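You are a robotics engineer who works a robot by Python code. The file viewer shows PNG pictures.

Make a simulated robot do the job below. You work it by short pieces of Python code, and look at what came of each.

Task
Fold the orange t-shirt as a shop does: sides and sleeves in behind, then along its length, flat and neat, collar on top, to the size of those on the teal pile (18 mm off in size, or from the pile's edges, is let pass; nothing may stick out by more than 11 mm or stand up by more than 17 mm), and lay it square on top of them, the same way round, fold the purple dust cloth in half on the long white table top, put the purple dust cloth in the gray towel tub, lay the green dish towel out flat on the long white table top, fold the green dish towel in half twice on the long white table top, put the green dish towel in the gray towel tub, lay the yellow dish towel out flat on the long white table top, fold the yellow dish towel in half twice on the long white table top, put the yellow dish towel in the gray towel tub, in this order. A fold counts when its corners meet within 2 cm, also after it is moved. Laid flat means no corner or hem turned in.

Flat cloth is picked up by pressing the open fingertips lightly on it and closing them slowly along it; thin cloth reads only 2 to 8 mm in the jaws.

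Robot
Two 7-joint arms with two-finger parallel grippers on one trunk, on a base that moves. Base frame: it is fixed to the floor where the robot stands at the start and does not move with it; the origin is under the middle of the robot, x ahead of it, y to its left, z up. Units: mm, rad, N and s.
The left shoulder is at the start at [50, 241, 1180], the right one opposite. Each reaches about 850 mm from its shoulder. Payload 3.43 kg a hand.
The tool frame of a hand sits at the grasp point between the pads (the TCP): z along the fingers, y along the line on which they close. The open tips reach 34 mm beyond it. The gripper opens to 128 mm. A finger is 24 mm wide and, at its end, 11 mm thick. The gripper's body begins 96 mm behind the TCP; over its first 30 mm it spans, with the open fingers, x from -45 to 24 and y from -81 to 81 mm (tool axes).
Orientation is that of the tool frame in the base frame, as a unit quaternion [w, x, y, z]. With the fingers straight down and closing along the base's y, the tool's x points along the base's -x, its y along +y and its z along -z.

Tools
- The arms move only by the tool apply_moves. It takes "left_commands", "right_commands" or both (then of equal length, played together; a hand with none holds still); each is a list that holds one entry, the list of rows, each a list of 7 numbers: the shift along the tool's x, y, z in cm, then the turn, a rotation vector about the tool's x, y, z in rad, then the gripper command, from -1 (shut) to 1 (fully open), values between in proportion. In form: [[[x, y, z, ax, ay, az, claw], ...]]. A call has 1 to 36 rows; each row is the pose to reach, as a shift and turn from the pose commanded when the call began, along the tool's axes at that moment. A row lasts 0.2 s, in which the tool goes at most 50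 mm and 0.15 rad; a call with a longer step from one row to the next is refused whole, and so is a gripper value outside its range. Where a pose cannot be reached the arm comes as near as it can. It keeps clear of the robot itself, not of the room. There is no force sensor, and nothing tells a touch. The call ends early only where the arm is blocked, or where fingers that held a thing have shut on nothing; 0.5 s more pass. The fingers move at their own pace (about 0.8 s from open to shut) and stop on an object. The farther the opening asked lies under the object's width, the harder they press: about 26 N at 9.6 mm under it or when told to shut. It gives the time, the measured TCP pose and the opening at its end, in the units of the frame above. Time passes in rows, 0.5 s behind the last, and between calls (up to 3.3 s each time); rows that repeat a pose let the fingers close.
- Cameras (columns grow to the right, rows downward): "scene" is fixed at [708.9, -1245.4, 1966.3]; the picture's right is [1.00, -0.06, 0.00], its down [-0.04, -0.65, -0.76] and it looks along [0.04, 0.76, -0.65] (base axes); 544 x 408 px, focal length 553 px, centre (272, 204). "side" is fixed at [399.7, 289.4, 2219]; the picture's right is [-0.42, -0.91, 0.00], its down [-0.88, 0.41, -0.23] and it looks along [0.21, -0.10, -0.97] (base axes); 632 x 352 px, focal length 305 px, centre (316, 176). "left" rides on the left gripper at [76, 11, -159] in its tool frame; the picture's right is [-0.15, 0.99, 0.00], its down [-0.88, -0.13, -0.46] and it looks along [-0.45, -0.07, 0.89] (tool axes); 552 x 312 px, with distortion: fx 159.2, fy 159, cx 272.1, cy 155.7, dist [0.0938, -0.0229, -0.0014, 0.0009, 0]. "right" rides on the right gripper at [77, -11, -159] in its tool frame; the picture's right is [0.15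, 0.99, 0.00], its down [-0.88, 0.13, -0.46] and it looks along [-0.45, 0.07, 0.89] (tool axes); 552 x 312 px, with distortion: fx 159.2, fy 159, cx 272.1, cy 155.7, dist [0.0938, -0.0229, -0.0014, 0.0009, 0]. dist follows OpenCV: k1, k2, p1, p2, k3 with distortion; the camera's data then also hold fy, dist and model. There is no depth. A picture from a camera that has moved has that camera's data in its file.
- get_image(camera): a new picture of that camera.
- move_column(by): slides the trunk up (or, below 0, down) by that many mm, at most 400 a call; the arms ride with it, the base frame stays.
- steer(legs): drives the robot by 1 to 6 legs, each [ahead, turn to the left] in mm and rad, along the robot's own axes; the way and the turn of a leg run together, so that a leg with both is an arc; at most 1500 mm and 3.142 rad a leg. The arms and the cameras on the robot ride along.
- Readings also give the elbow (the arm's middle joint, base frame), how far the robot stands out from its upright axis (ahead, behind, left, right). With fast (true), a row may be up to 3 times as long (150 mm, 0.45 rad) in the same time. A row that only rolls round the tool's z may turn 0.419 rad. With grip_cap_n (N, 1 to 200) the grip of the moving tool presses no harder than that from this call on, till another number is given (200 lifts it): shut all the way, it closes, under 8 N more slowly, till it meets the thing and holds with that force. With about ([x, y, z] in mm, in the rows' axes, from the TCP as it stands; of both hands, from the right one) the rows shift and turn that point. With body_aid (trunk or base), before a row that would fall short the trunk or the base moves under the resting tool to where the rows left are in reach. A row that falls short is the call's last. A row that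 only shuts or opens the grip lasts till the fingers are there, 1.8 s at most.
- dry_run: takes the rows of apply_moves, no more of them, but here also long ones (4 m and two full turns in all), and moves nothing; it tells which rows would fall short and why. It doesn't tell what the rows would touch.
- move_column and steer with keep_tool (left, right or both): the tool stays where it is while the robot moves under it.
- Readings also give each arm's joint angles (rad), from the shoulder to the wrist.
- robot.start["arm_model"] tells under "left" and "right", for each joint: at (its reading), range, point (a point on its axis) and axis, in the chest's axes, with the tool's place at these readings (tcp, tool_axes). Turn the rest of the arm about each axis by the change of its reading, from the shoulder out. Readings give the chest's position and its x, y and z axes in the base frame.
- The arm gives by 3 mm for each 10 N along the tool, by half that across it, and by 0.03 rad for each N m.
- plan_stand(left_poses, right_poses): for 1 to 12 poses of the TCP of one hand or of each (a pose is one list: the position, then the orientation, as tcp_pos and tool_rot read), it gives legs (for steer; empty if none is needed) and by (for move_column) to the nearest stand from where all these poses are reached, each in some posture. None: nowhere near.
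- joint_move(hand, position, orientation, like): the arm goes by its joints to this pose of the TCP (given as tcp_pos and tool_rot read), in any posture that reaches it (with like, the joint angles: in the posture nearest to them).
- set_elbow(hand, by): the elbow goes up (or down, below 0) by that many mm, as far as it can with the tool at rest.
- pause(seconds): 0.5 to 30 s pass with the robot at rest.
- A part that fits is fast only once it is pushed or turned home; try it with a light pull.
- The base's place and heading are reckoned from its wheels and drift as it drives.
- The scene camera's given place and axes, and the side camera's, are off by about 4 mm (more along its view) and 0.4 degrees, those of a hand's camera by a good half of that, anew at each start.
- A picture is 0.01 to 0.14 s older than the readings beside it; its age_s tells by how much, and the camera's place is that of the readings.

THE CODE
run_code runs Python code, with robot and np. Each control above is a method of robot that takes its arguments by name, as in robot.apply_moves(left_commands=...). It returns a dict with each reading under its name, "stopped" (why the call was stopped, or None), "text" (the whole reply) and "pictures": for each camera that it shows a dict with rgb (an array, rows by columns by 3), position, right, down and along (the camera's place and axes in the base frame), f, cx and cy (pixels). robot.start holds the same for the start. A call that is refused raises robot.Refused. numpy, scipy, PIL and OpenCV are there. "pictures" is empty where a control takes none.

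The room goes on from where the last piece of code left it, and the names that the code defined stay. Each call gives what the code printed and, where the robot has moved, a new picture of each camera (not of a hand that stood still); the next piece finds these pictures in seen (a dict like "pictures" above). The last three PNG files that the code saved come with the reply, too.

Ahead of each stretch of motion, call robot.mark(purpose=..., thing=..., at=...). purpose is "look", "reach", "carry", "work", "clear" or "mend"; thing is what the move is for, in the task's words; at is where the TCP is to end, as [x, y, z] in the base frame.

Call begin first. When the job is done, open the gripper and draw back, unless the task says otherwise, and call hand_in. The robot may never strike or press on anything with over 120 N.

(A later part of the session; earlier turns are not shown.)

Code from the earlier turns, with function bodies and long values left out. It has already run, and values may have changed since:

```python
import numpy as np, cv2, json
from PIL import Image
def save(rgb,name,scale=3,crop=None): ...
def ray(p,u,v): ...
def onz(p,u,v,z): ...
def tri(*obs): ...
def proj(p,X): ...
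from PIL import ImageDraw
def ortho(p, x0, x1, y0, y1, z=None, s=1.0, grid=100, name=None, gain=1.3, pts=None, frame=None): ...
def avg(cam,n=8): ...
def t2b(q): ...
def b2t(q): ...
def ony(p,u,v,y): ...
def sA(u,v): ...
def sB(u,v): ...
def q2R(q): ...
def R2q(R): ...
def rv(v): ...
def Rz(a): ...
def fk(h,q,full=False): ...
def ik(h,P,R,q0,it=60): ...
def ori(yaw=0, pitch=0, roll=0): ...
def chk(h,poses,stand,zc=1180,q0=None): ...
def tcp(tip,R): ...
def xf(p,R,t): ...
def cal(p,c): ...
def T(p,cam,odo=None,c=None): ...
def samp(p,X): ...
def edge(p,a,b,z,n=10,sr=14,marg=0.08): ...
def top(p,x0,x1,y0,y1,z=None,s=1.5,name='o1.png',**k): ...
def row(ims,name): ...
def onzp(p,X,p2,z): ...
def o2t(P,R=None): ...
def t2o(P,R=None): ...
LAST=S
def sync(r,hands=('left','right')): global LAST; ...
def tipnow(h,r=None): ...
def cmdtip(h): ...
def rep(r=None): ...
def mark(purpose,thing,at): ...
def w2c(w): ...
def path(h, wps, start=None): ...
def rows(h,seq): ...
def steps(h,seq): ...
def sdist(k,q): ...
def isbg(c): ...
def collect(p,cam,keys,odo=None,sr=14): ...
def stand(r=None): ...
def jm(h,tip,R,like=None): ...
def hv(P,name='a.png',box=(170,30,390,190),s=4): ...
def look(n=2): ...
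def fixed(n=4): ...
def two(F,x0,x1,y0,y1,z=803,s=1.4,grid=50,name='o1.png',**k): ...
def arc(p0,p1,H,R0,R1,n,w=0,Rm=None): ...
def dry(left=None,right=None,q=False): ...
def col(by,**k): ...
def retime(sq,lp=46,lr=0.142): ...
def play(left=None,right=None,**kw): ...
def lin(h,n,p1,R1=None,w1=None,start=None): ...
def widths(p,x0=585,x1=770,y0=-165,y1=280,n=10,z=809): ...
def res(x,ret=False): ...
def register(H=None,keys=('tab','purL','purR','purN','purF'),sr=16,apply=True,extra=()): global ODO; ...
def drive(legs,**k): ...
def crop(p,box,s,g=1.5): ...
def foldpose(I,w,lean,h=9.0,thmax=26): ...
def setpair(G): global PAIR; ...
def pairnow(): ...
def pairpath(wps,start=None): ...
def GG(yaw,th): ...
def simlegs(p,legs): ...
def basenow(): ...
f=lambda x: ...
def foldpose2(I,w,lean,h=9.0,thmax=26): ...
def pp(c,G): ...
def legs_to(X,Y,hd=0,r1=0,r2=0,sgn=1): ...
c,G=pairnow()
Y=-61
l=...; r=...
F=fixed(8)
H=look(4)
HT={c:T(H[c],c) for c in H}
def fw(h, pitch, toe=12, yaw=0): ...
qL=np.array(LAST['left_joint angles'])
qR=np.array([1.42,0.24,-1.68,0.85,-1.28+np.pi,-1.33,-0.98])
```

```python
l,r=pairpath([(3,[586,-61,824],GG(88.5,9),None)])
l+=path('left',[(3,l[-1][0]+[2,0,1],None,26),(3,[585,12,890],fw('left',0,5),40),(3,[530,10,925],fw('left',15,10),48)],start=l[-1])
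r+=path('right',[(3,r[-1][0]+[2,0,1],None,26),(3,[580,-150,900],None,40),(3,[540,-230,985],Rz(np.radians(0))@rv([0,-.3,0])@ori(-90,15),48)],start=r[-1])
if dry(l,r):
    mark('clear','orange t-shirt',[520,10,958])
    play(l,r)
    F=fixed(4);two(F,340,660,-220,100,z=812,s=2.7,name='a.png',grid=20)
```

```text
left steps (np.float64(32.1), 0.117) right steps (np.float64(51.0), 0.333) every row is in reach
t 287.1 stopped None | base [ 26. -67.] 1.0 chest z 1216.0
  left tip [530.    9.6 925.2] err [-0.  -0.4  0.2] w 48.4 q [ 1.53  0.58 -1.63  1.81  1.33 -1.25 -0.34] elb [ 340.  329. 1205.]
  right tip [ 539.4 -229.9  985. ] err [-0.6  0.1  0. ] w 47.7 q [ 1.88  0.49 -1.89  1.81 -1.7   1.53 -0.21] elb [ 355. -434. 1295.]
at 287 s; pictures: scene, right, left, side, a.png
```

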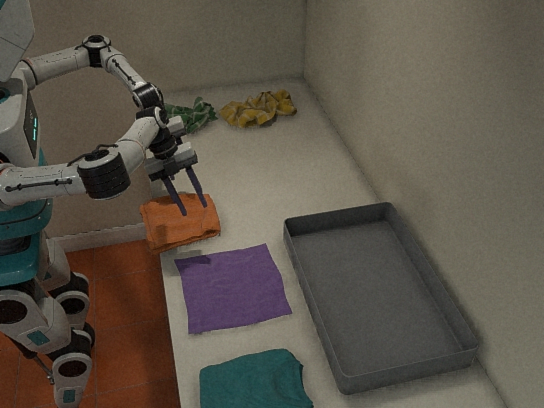

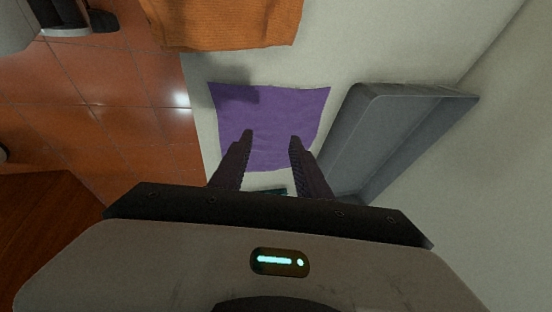

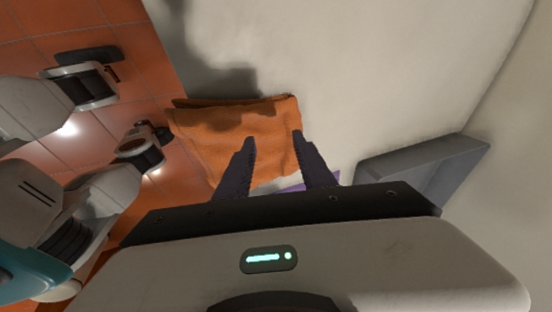

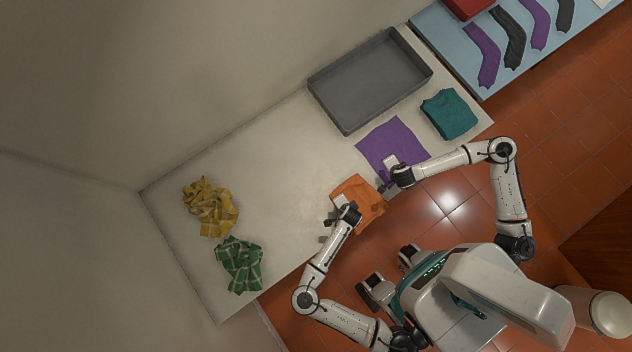

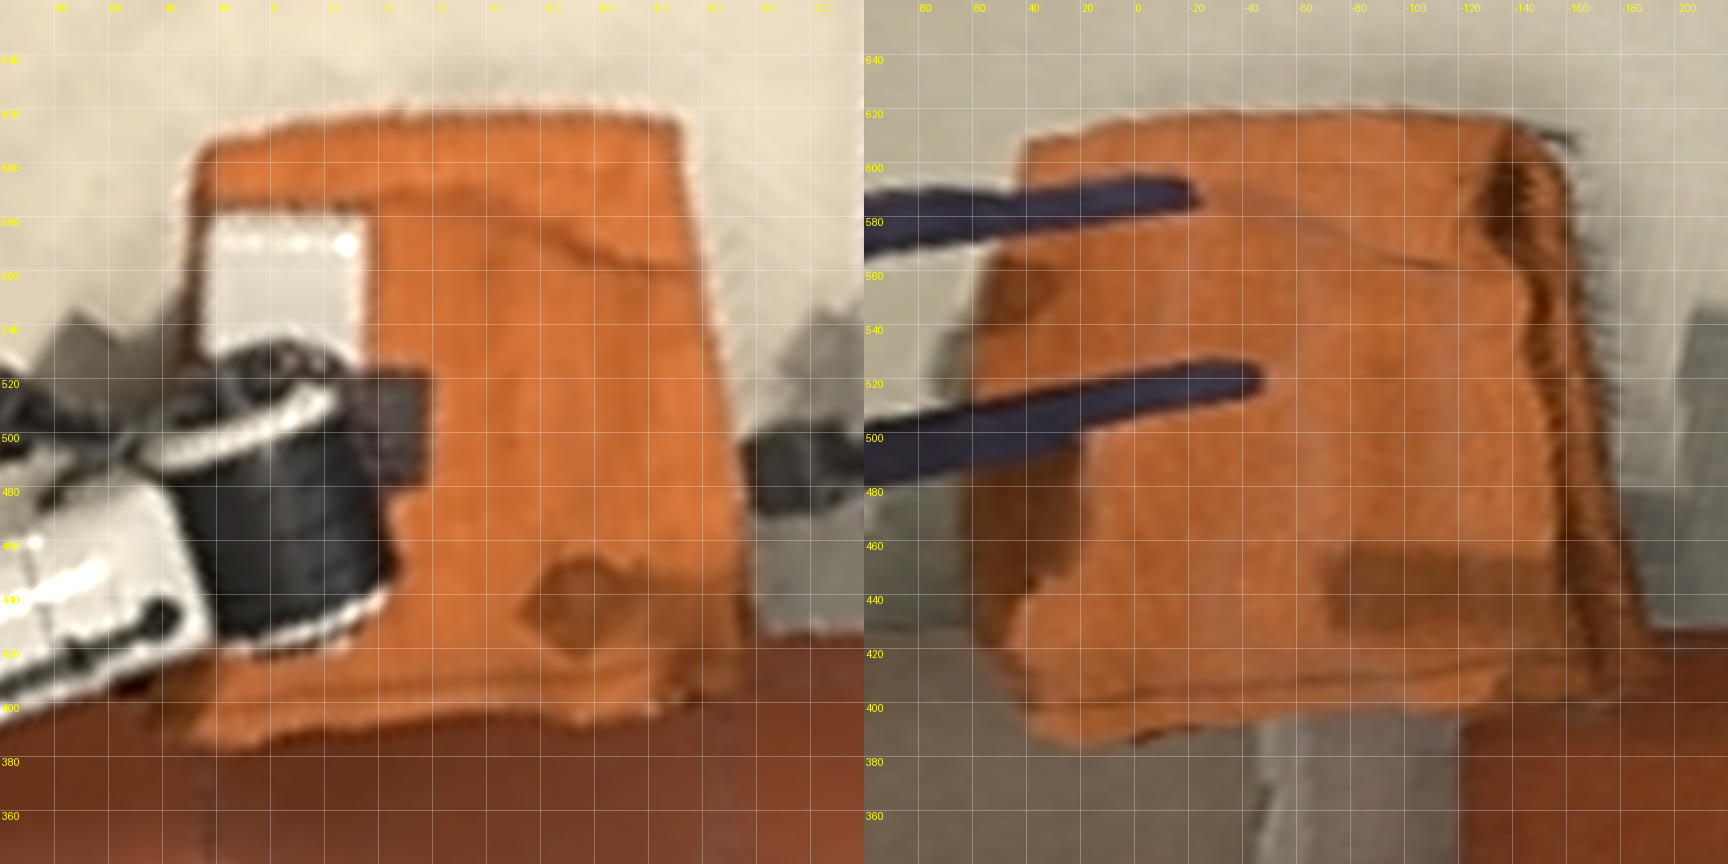

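```python
mark('reach','orange t-shirt hem',[385,-130,823])
drive([[-105,0]])
H=look(3);register(H,keys=('tab','purL','purR','purN','purF'),sr=14)
st,zc=stand();q0=np.array(LAST['right_joint angles'])
R=fw('right',45,12);tip=[390,-190,925]
q1=chk('right',[(tcp(tip,R),R)],st,zc,[1.7,0.6,-1.97,2.0,0.5,-1.1,0.1])[0]
Rb=Rz(np.radians(st[2]));o=np.array([st[0],st[1],zc])
for s in np.linspace(0,1,9):
    P,Rr=fk('right',q0+(q1-q0)*s)[:2];print((Rb@(P+34*Rr[:,2])+o).round())
print(tipnow('left'))
```

```text
t 288.7 stopped None | base [-80. -70.] 1.2 chest z 1216.0
  left tip [426.2   8.3 924.8] err [0. 0. 0.] w 48.4 q [ 1.53  0.58 -1.63  1.82  1.33 -1.25 -0.34] elb [ 235.  329. 1205.]
  right tip [ 435.6 -231.5  984.6] err [0. 0. 0.] w 47.7 q [ 1.88  0.49 -1.89  1.81 -1.7   1.52 -0.21] elb [ 250. -436. 1295.]
register n [4, 26] base shift [ 1.5 -3.7] turn deg 0.34 rms 1.48
right [ 366. -197.  949.] err 0.0 0.0 q [ 1.59  0.85 -2.05  2.41  0.36 -1.2   0.29] elb [ 205. -530. 1210.]
[ 439. -232.  985.]
[ 366. -142.  944.]
[301. -57. 954.]
[272.   8. 999.]
[ 289.   41. 1046.]
[ 337.   35. 1067.]
[ 389.  -11. 1047.]
[414. -89. 991.]
[ 390. -190.  925.]
[427.199   7.635 924.768]
at 289 s; pictures: scene, right, left, side
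```

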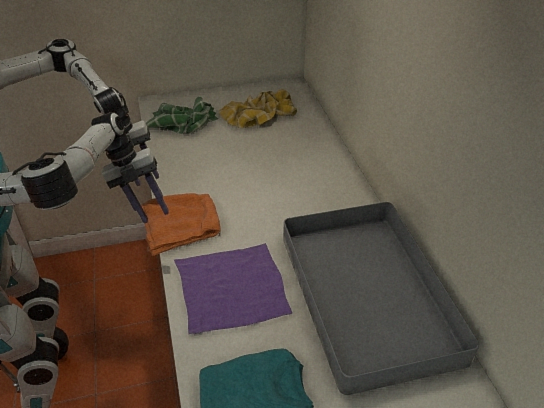

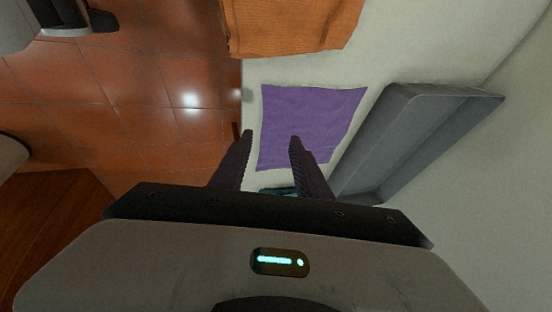

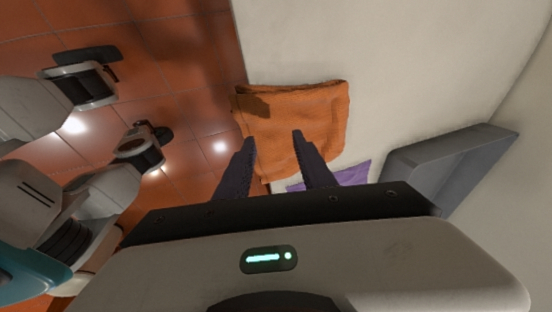

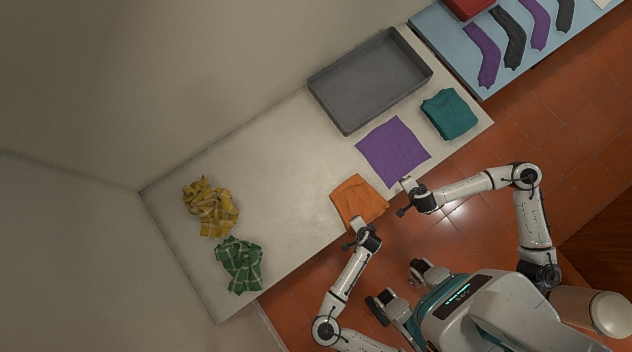

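```python
l=path('left',[(4,[375,20,875],fw('left',45,12),48),(5,[352,12,815],fw('left',78,12),48)])
if dry(l):
    mark('reach','orange t-shirt hem',tcp([352,12,815],fw('left',78,12)))
    play(l)
    H=look(3);crop(H['left'],(120,0,440,220),4,1.2).save('a.png')
    p=T(H['left'],'left')
    for P in [(385,15,817),(399,-80,805),(396,-118,818),(427,0,800),(427,-120,800),(410,55,805)]:
        u,v=proj(p,P);print(P,((u-120)*4).round(),(v*4).round())
```

```text
left steps (np.float64(30.0), 0.173) every row is in reach
t 291.2 stopped None | base [-78. -74.] 1.5 chest z 1215.7
  left tip [350.6  12.2 815.4] err [-1.4  0.2  0.4] w 48.4 q [ 0.82  0.56 -2.15  1.93 -0.88 -1.53  0.51] elb [ 155.  322. 1021.]
  right tip [ 437.3 -232.1  984.8] err [-0.7  0.   0.2] w 47.7 q [ 1.88  0.49 -1.89  1.81 -1.7   1.52 -0.21] elb [ 254. -438. 1295.]
(385, 15, 817) 633.0 504.0
(399, -80, 805) 637.0 665.0
(396, -118, 818) 670.0 724.0
(427, 0, 800) 613.0 487.0
(427, -120, 800) 644.0 682.0
(410, 55, 805) 597.0 369.0
at 291 s; pictures: scene, left, side, a.png
```

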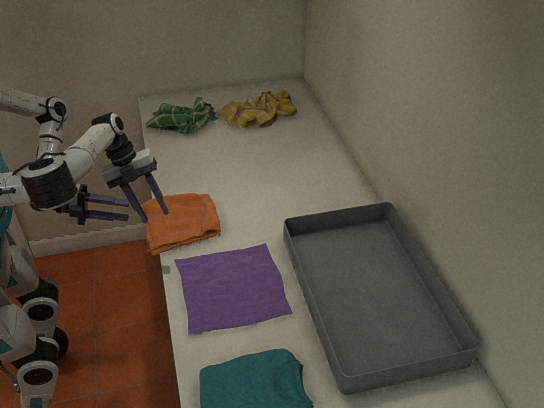

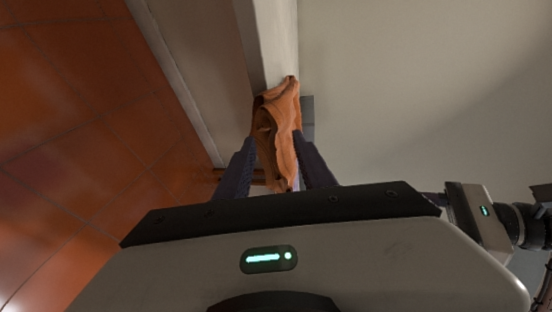

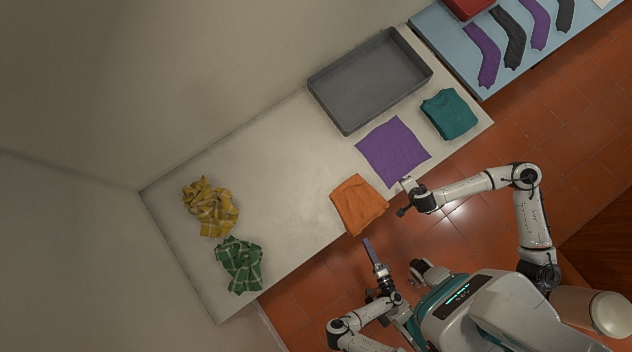

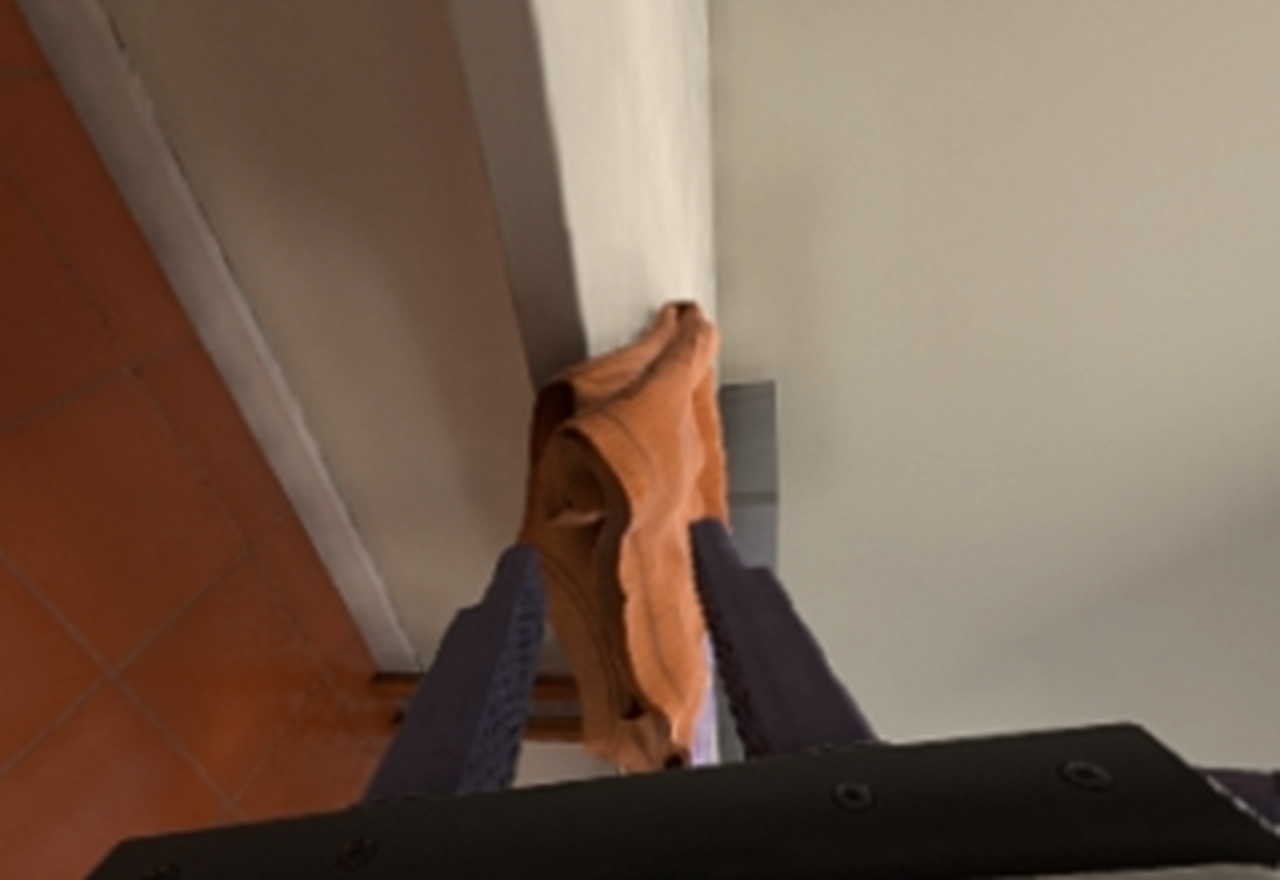

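```python
def front(p,X,y0,y1,z0,z1,s=5,grid=10,gain=1.5,name='ret'):
    ys=np.arange(y1,y0,-1/s);zs=np.arange(z1,z0,-1/s);Y,Z=np.meshgrid(ys,zs)
    u,v=proj(p,np.stack([np.full_like(Y,X),Y,Z],-1))
    im=cv2.remap(p['rgb'],(u-0.5).astype(np.float32),(v-0.5).astype(np.float32),cv2.INTER_CUBIC)
    im=(255*np.clip(im/255.*gain,0,1)**0.75).astype(np.uint8);I=Image.fromarray(im);d=ImageDraw.Draw(I,'RGBA')
    for z in np.arange(np.ceil(z0/grid)*grid,z1,grid): d.line([(0,(z1-z)*s),(I.width,(z1-z)*s)],fill=(255,255,255,50));d.text((2,(z1-z)*s),str(int(z)),fill=(255,255,0,255))
    for y in np.arange(np.ceil(y0/20)*20,y1,20): d.line([((y1-y)*s,0),((y1-y)*s,I.height)],fill=(255,255,255,50));d.text(((y1-y)*s+2,2),str(int(y)),fill=(255,255,0,255))
    if name!='ret': I.save(name)
    return I
def colm(ims,name):
    I=Image.new('RGB',(max(i.width for i in ims),sum(i.height for i in ims)));y=0
    for i in ims: I.paste(i,(0,y));y+=i.height
    I.save(name)
H=look(8);p=T(H['left'],'left');print(p['position'])
colm([front(p,392,-210,110,750,850,gain=1.2),front(p,427,-210,110,750,850,gain=1.2)],'a.png')
```

```text
[181.34  129.261 861.299]
at 291 s; pictures: a.png
```

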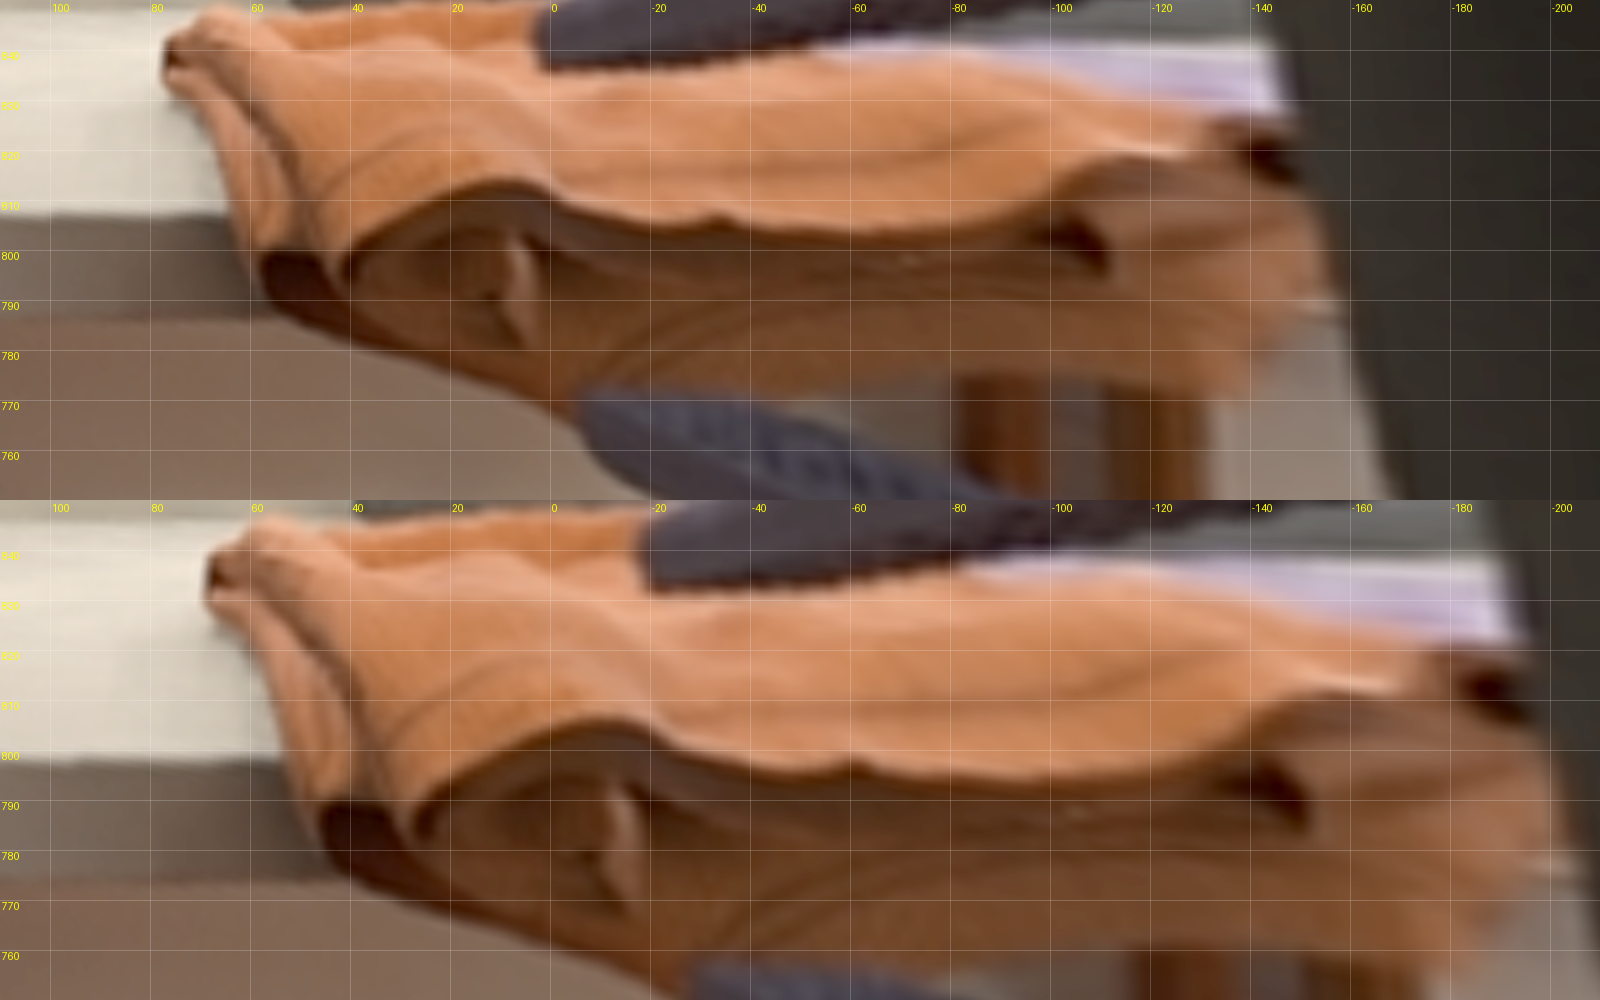

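```python
HL1=H['left']
mark('reach','orange t-shirt hem',tcp([355,-140,815],fw('right',78,12)))
try:
    jm('right',[385,-250,925],fw('right',45,5),like=[1.6,0.6,-1.97,2.1,0.4,-1.1,0.2])
except robot.Refused as e: print(e)
```

```text
t 295.5 stopped None | base [-78. -74.] 1.5 chest z 1215.8
  left tip [351.7  12.2 815.5] err [-0.3  0.2  0.5] w 48.4 q [ 0.82  0.56 -2.14  1.93 -0.87 -1.53  0.51] elb [ 155.  322. 1022.]
  right tip [ 384.4 -250.4  924.6] err [0. 0. 0.] w 47.7 q [ 1.56  0.99 -2.03  2.47  0.37 -1.28  0.2 ] elb [ 172. -559. 1205.]
at 295 s; pictures: scene, right, side
```

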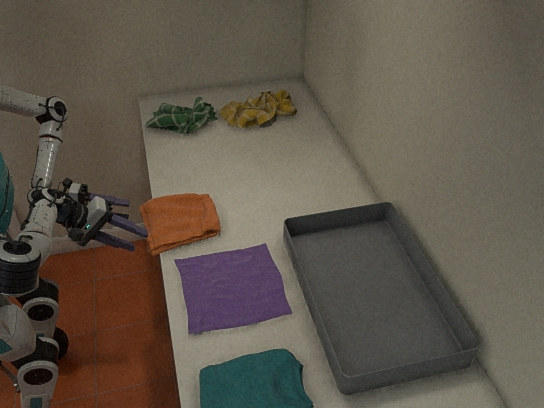

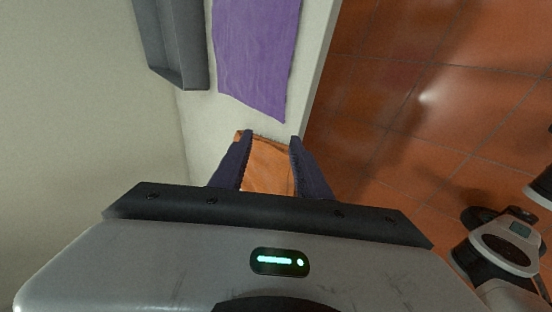

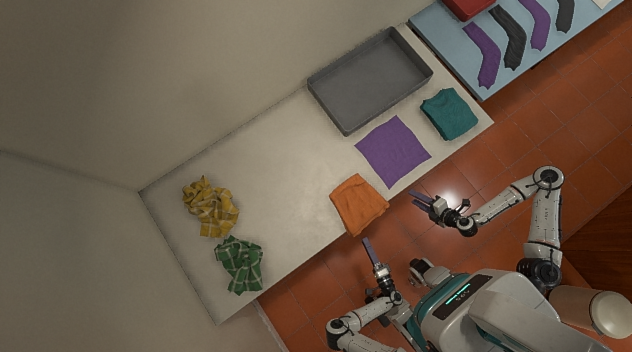

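```python
r=path('right',[(3,[365,-190,865],fw('right',62,10),48),(3,[355,-140,812],fw('right',80,12),48)])
if dry(None,r):
    play(None,r)
    H=look(8);p=T(H['left'],'left');q=T(H['right'],'right');print(q['position'])
    colm([front(p,398,-210,110,750,850,gain=1.2),front(q,398,-210,110,750,850,gain=1.7)],'a.png')
    F=fixed(8);two(F,360,480,-220,100,z=805,s=2.7,name='b.png',grid=20)
```

```text
right steps (np.float64(38.1), 0.129) every row is in reach
t 297.2 stopped None | base [-78. -74.] 1.4 chest z 1215.8
  left tip [351.7  12.1 815.6] err [-0.3  0.1  0.6] w 48.4 q [ 0.82  0.56 -2.14  1.93 -0.87 -1.53  0.51] elb [ 155.  322. 1022.]
  right tip [ 354.3 -139.   812.9] err [-0.7  1.   0.9] w 47.7 q [ 0.79  0.49 -2.16  1.87 -0.88 -1.62  0.54] elb [ 176. -442. 1011.]
[ 184.222 -255.454  851.898]
at 297 s; pictures: scene, right, side, a.png, b.png
```

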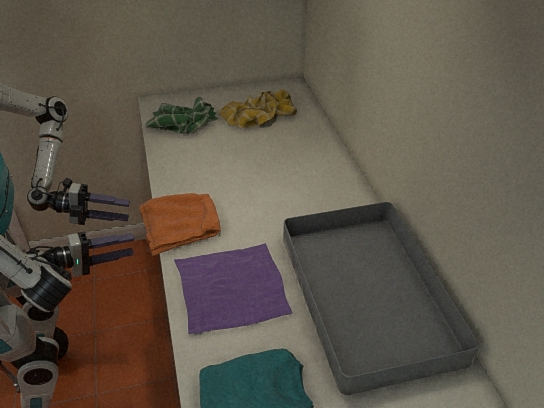

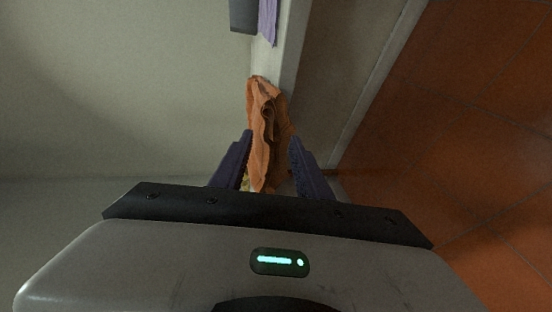

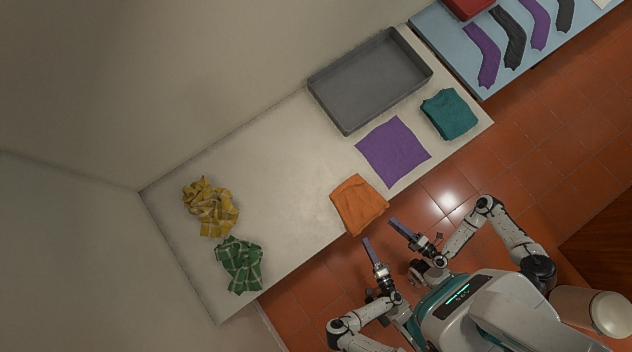

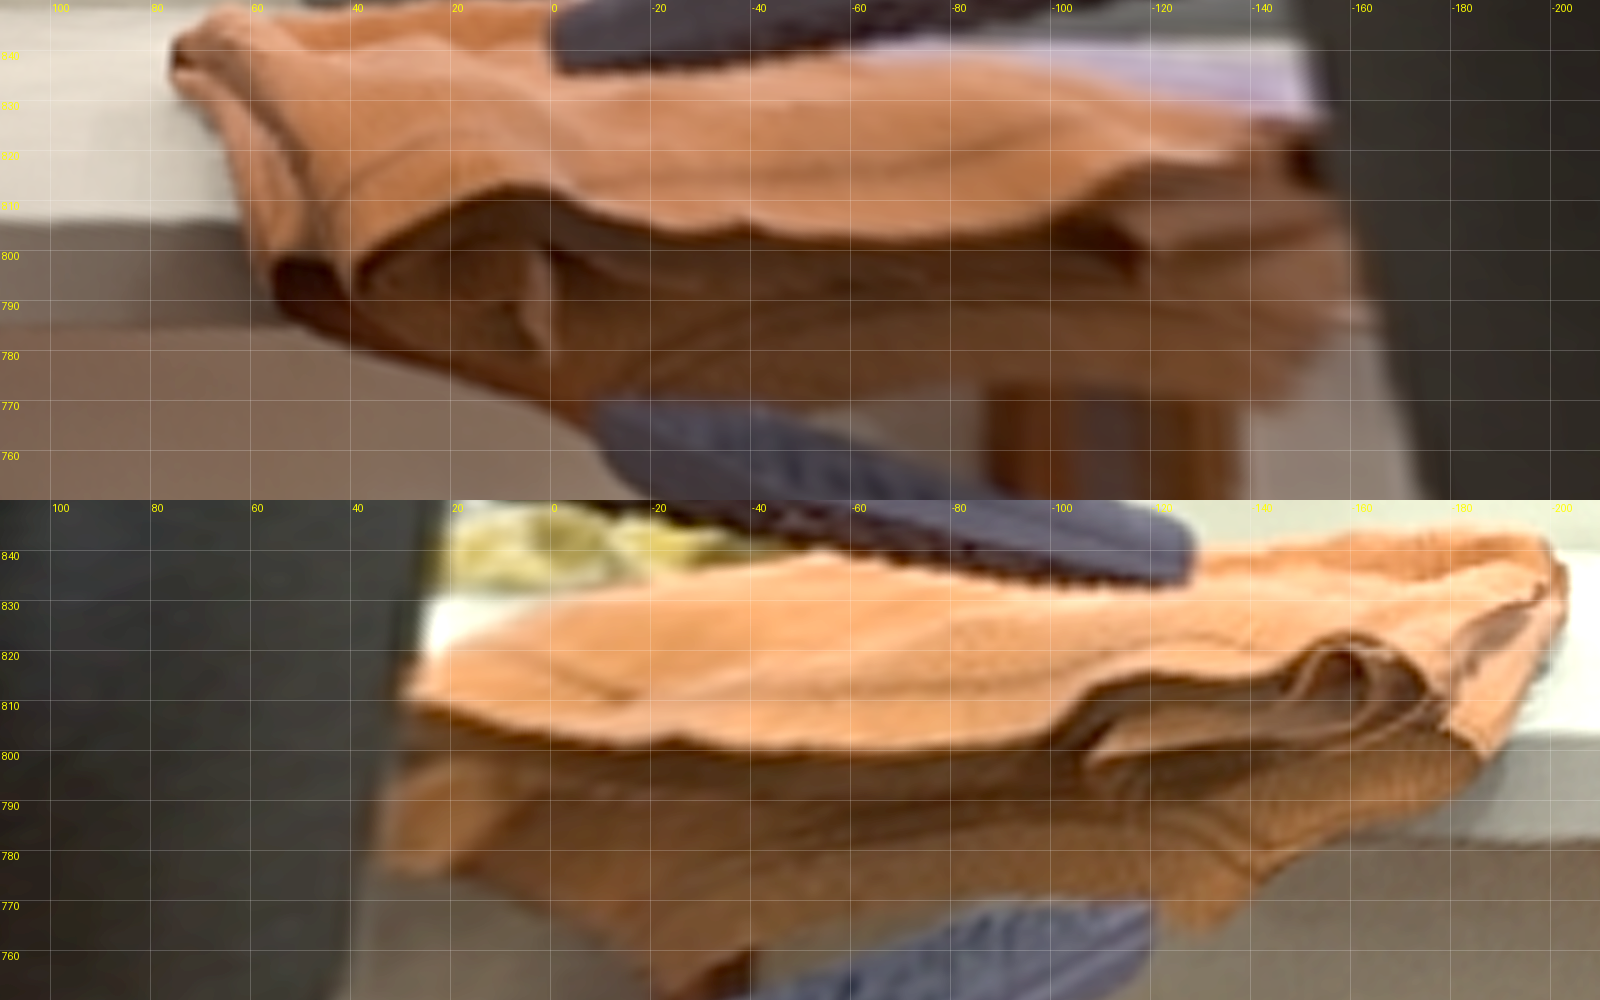

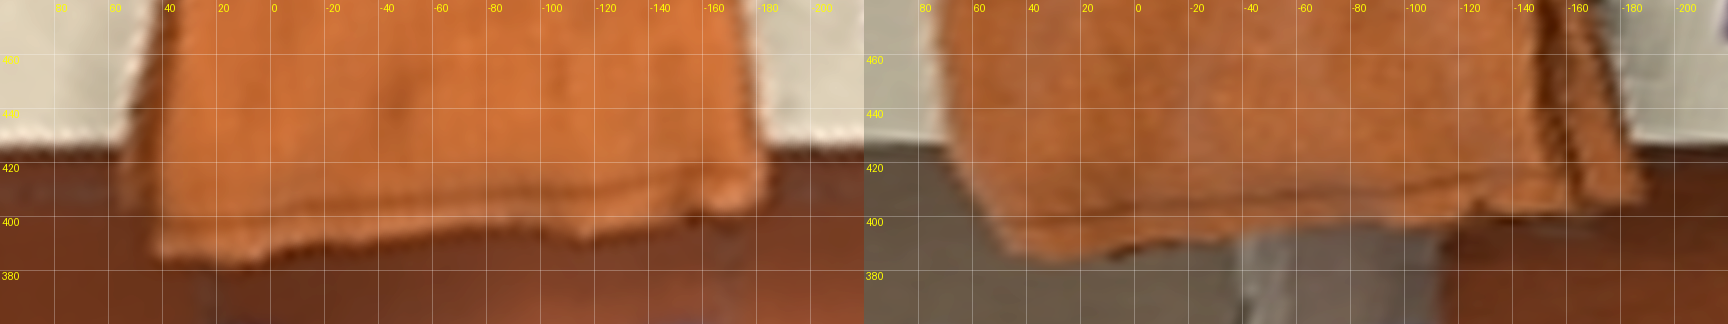

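```python
def lowf(h,p,pitch,w,toe=12):
    R=fw(h,pitch,toe);up=R[:,1]*(1 if h=='left' else -1);return (np.array(p,float)+w/2*up,R,w)
l=path('left',[(3,*lowf('left',[372,16,771],84,60)),(2,*lowf('left',[394,14,772],84,60)),(2,*lowf('left',[399,13,786],84,54)),(3,*lowf('left',[412,12,800],84,40))])
r=path('right',[(3,*lowf('right',[375,-137,794],84,44)),(2,*lowf('right',[392,-134,795],84,44)),(2,*lowf('right',[404,-132,797],84,42)),(3,*lowf('right',[416,-130,801],84,40))])
if dry(l,r):
    mark('reach','orange t-shirt hem',tcp(*l[-1][:2]))
    play(l,r)
    H=look(8);p=T(H['left'],'left');q=T(H['right'],'right')
    colm([front(p,398,-210,110,750,850,gain=1.2),front(q,398,-210,110,750,850,gain=1.7)],'a.png')
    F=fixed(8);two(F,360,480,-220,100,z=805,s=2.7,name='b.png',grid=20)
```

```text
left steps (np.float64(12.4), 0.05) right steps (np.float64(9.4), 0.034) every row is in reach
t 299.7 stopped None | base [-78. -74.] 1.5 chest z 1216.1
  left tip [413.7  12.2 820.4] err [-0.4  0.2  0.5] w 40.2 q [ 0.87  0.51 -2.11  1.74 -0.9  -1.44  0.6 ] elb [ 170.  310. 1028.]
  right tip [ 417.7 -129.3  820.8] err [-0.4  0.7 -0.1] w 41.7 q [ 0.86  0.45 -2.1   1.73 -0.84 -1.51  0.58] elb [ 194. -429. 1022.]
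at 300 s; pictures: scene, right, left, side, a.png, b.png
```

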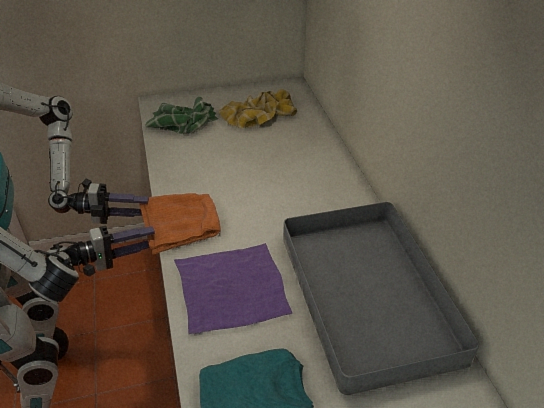

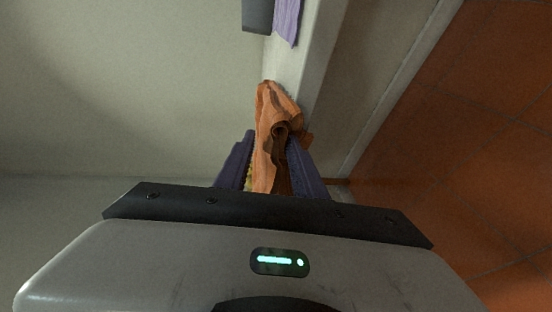

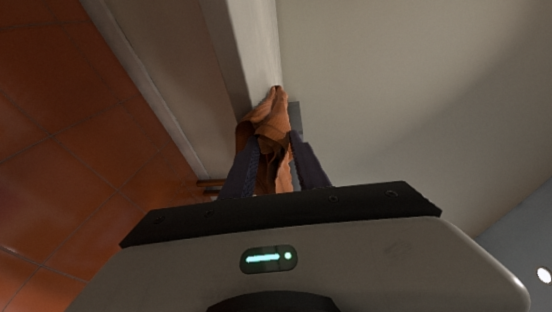

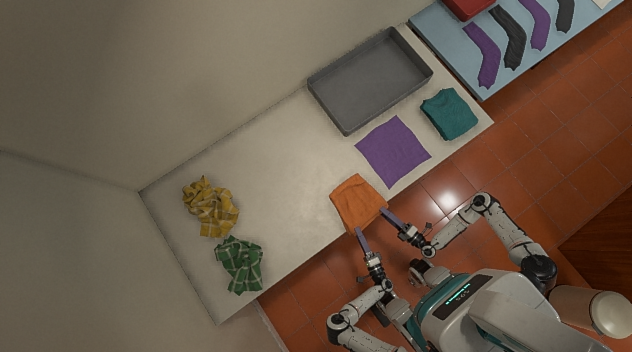

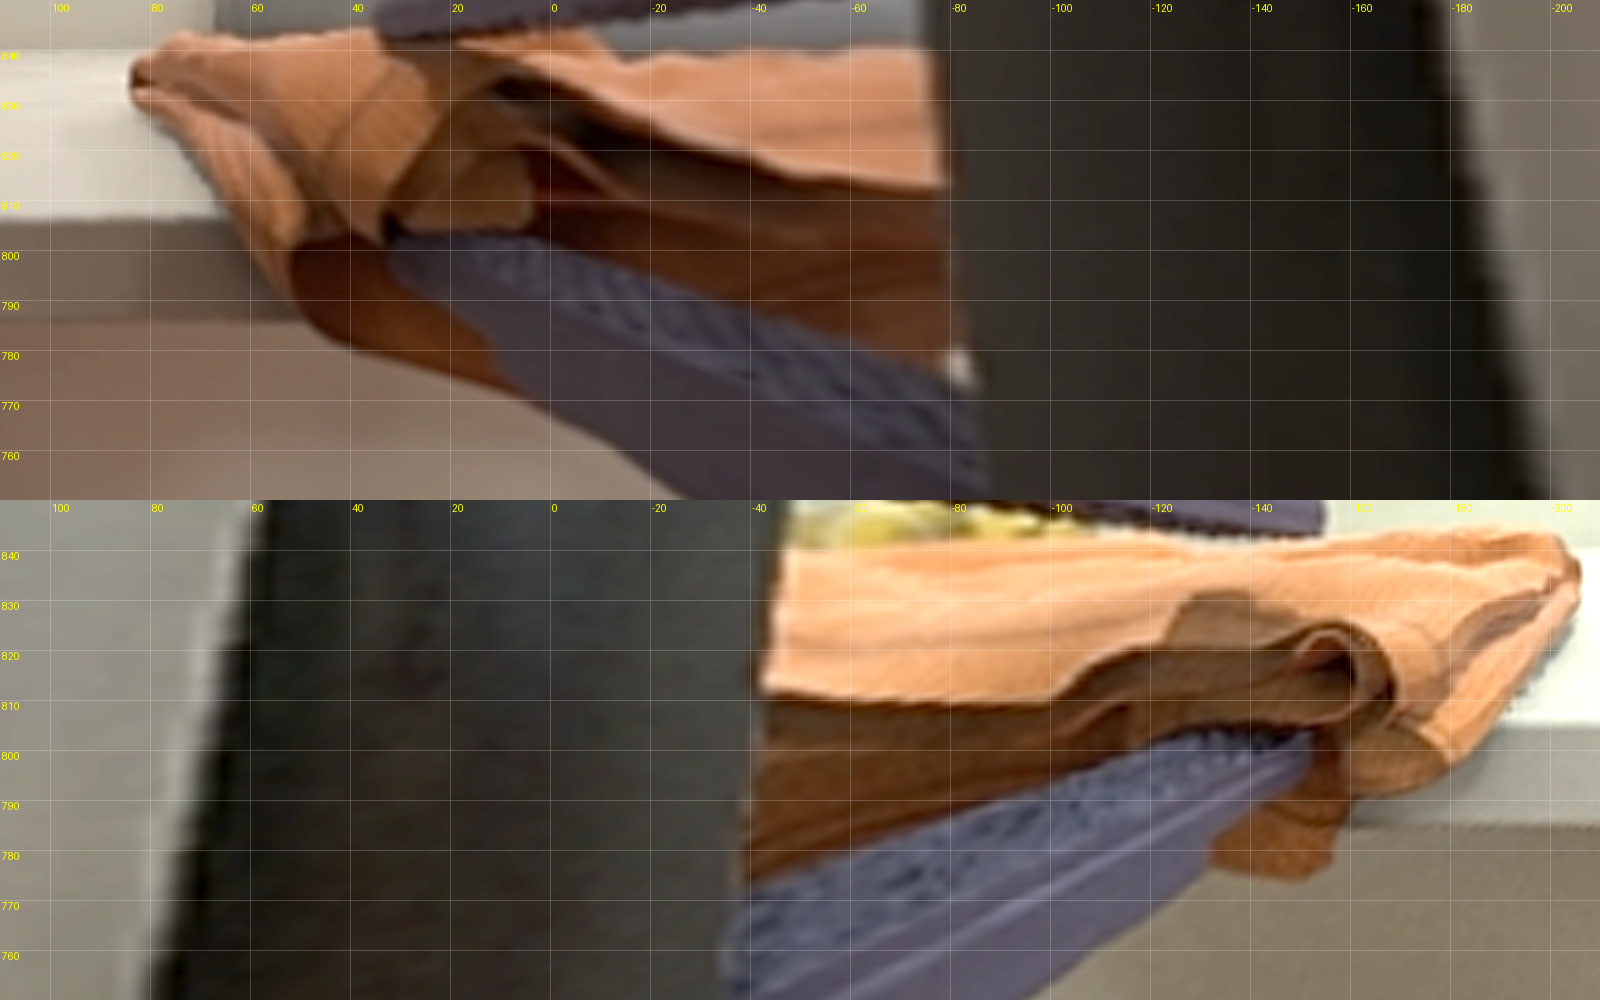

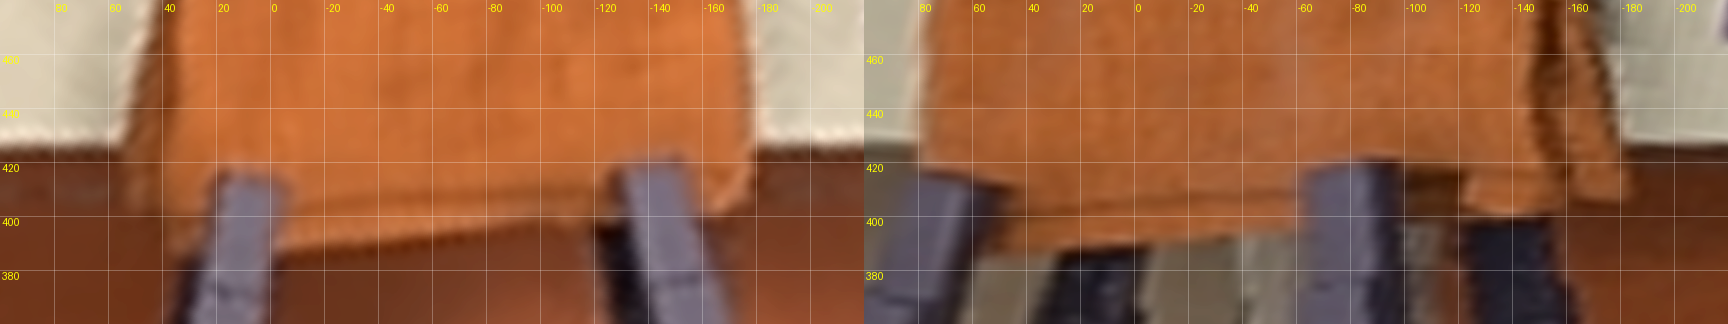

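```python
mark('work','orange t-shirt',[585,-59,1035])
l=path('left',[(4,*lowf('left',[413,12,806],84,6)),(2,lowf('left',[413,12,806],84,5)[0],None,0)])
r=path('right',[(4,*lowf('right',[417,-130,806],84,6)),(2,lowf('right',[417,-130,806],84,5)[0],None,0)])
play(l,r)
c=setpair(GG(90,-84));print(c)
l,r=pairpath([(3,[428,-59,872],GG(90,-68),None),(3,[475,-60,942],GG(90,-48),None)])
if dry(l,r) and min(LAST['left_gripper_width'],LAST['right_gripper_width'])>1:
    play(l,r)
    F=fixed(4);H=look(2)
    row([crop(F['scene'],(100,130,280,270),5,1.3),crop(F['side'],(290,130,430,245),6,1.2)],'a.png')
    hv(H,'b.png',box=(100,0,460,220),s=2)
```

```text
STOPPED
t 301.1 stopped stopped in row 4 (left hand): the held thing left the tool; the commanded pose is now the measured one | base [-78. -74.] 1.5 chest z 1216.1
  left tip [412.4  11.8 809.3] err [-0.9 -0.2  0.8] w 6.0 q [ 0.84  0.5  -2.11  1.7  -0.92 -1.44  0.63] elb [ 167.  305. 1022.]
  right tip [ 416.9 -129.1  809.6] err [-0.3  0.9  1.1] w 7.3 q [ 0.84  0.44 -2.1   1.68 -0.85 -1.5   0.61] elb [ 190. -425. 1016.]
Traceback (most recent call last):
  File "code90", line 4, in <module>
    play(l,r)
    ~~~~^^^^^
  File "code30", line 20, in play
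    return _play(sq.get('left'),sq.get('right'),**kw)
  File "code24", line 29, in play
    raise RuntimeError('stopped')
RuntimeError: stopped
at 301 s; pictures: scene, right, left, side
```

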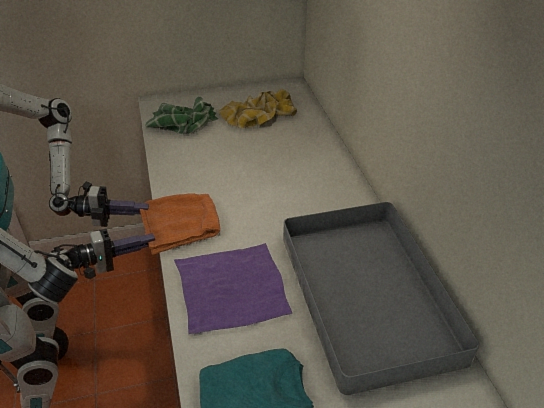

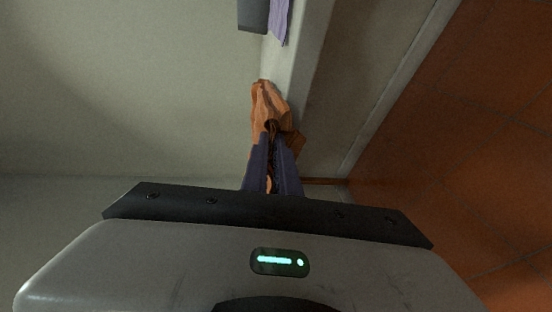

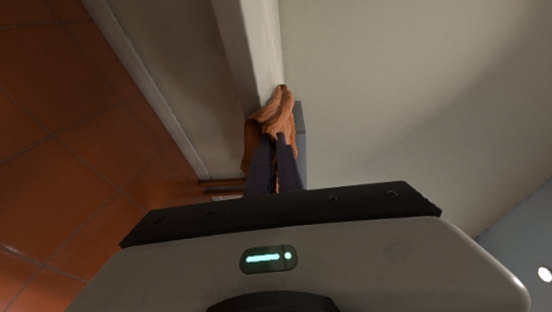

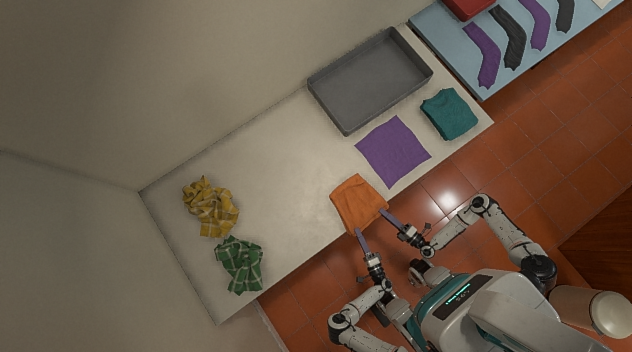

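```python
play(lin('left',1,None,None,0),lin('right',1,None,None,0))
c=setpair(GG(90,-84));print(c)
l,r=pairpath([(3,[428,-59,872],GG(90,-68),None),(3,[475,-60,942],GG(90,-48),None)])
if dry(l,r) and min(LAST['left_gripper_width'],LAST['right_gripper_width'])>1:
    play(l,r)
    F=fixed(4);H=look(2)
    row([crop(F['scene'],(100,130,280,270),5,1.3),crop(F['side'],(290,130,430,245),6,1.2)],'a.png')
    hv(H,'b.png',box=(100,0,460,220),s=2)
```

```text
t 307.5 stopped None | base [-78. -74.] 1.5 chest z 1216.1
  left tip [412.3  11.9 809.7] err [-0.1  0.1  0.4] w 7.6 q [ 0.84  0.5  -2.11  1.7  -0.92 -1.44  0.62] elb [ 167.  305. 1022.]
  right tip [ 416.7 -129.   809.8] err [-0.2  0.   0.2] w 7.3 q [ 0.84  0.44 -2.1   1.69 -0.85 -1.5   0.61] elb [ 190. -425. 1016.]
[414.652 -58.636 809.466]
left steps (np.float64(40.8), 0.145) right steps (np.float64(40.2), 0.145) every row is in reach
t 310.3 stopped None | base [-78. -74.] 1.5 chest z 1215.5
  left tip [472.4  10.4 943.1] err [-0.7 -0.  -0.2] w 5.2 q [ 1.47  0.69 -1.8   2.1   0.47 -1.11  0.07] elb [ 213.  356. 1185.]
  right tip [ 477.3 -130.2  940.5] err [ 0.3  0.2 -0.2] w 7.0 q [ 1.42  0.65 -1.75  2.09  0.45 -1.19  0.09] elb [ 239. -480. 1172.]
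at 311 s; pictures: scene, right, left, side, a.png, b.png
```

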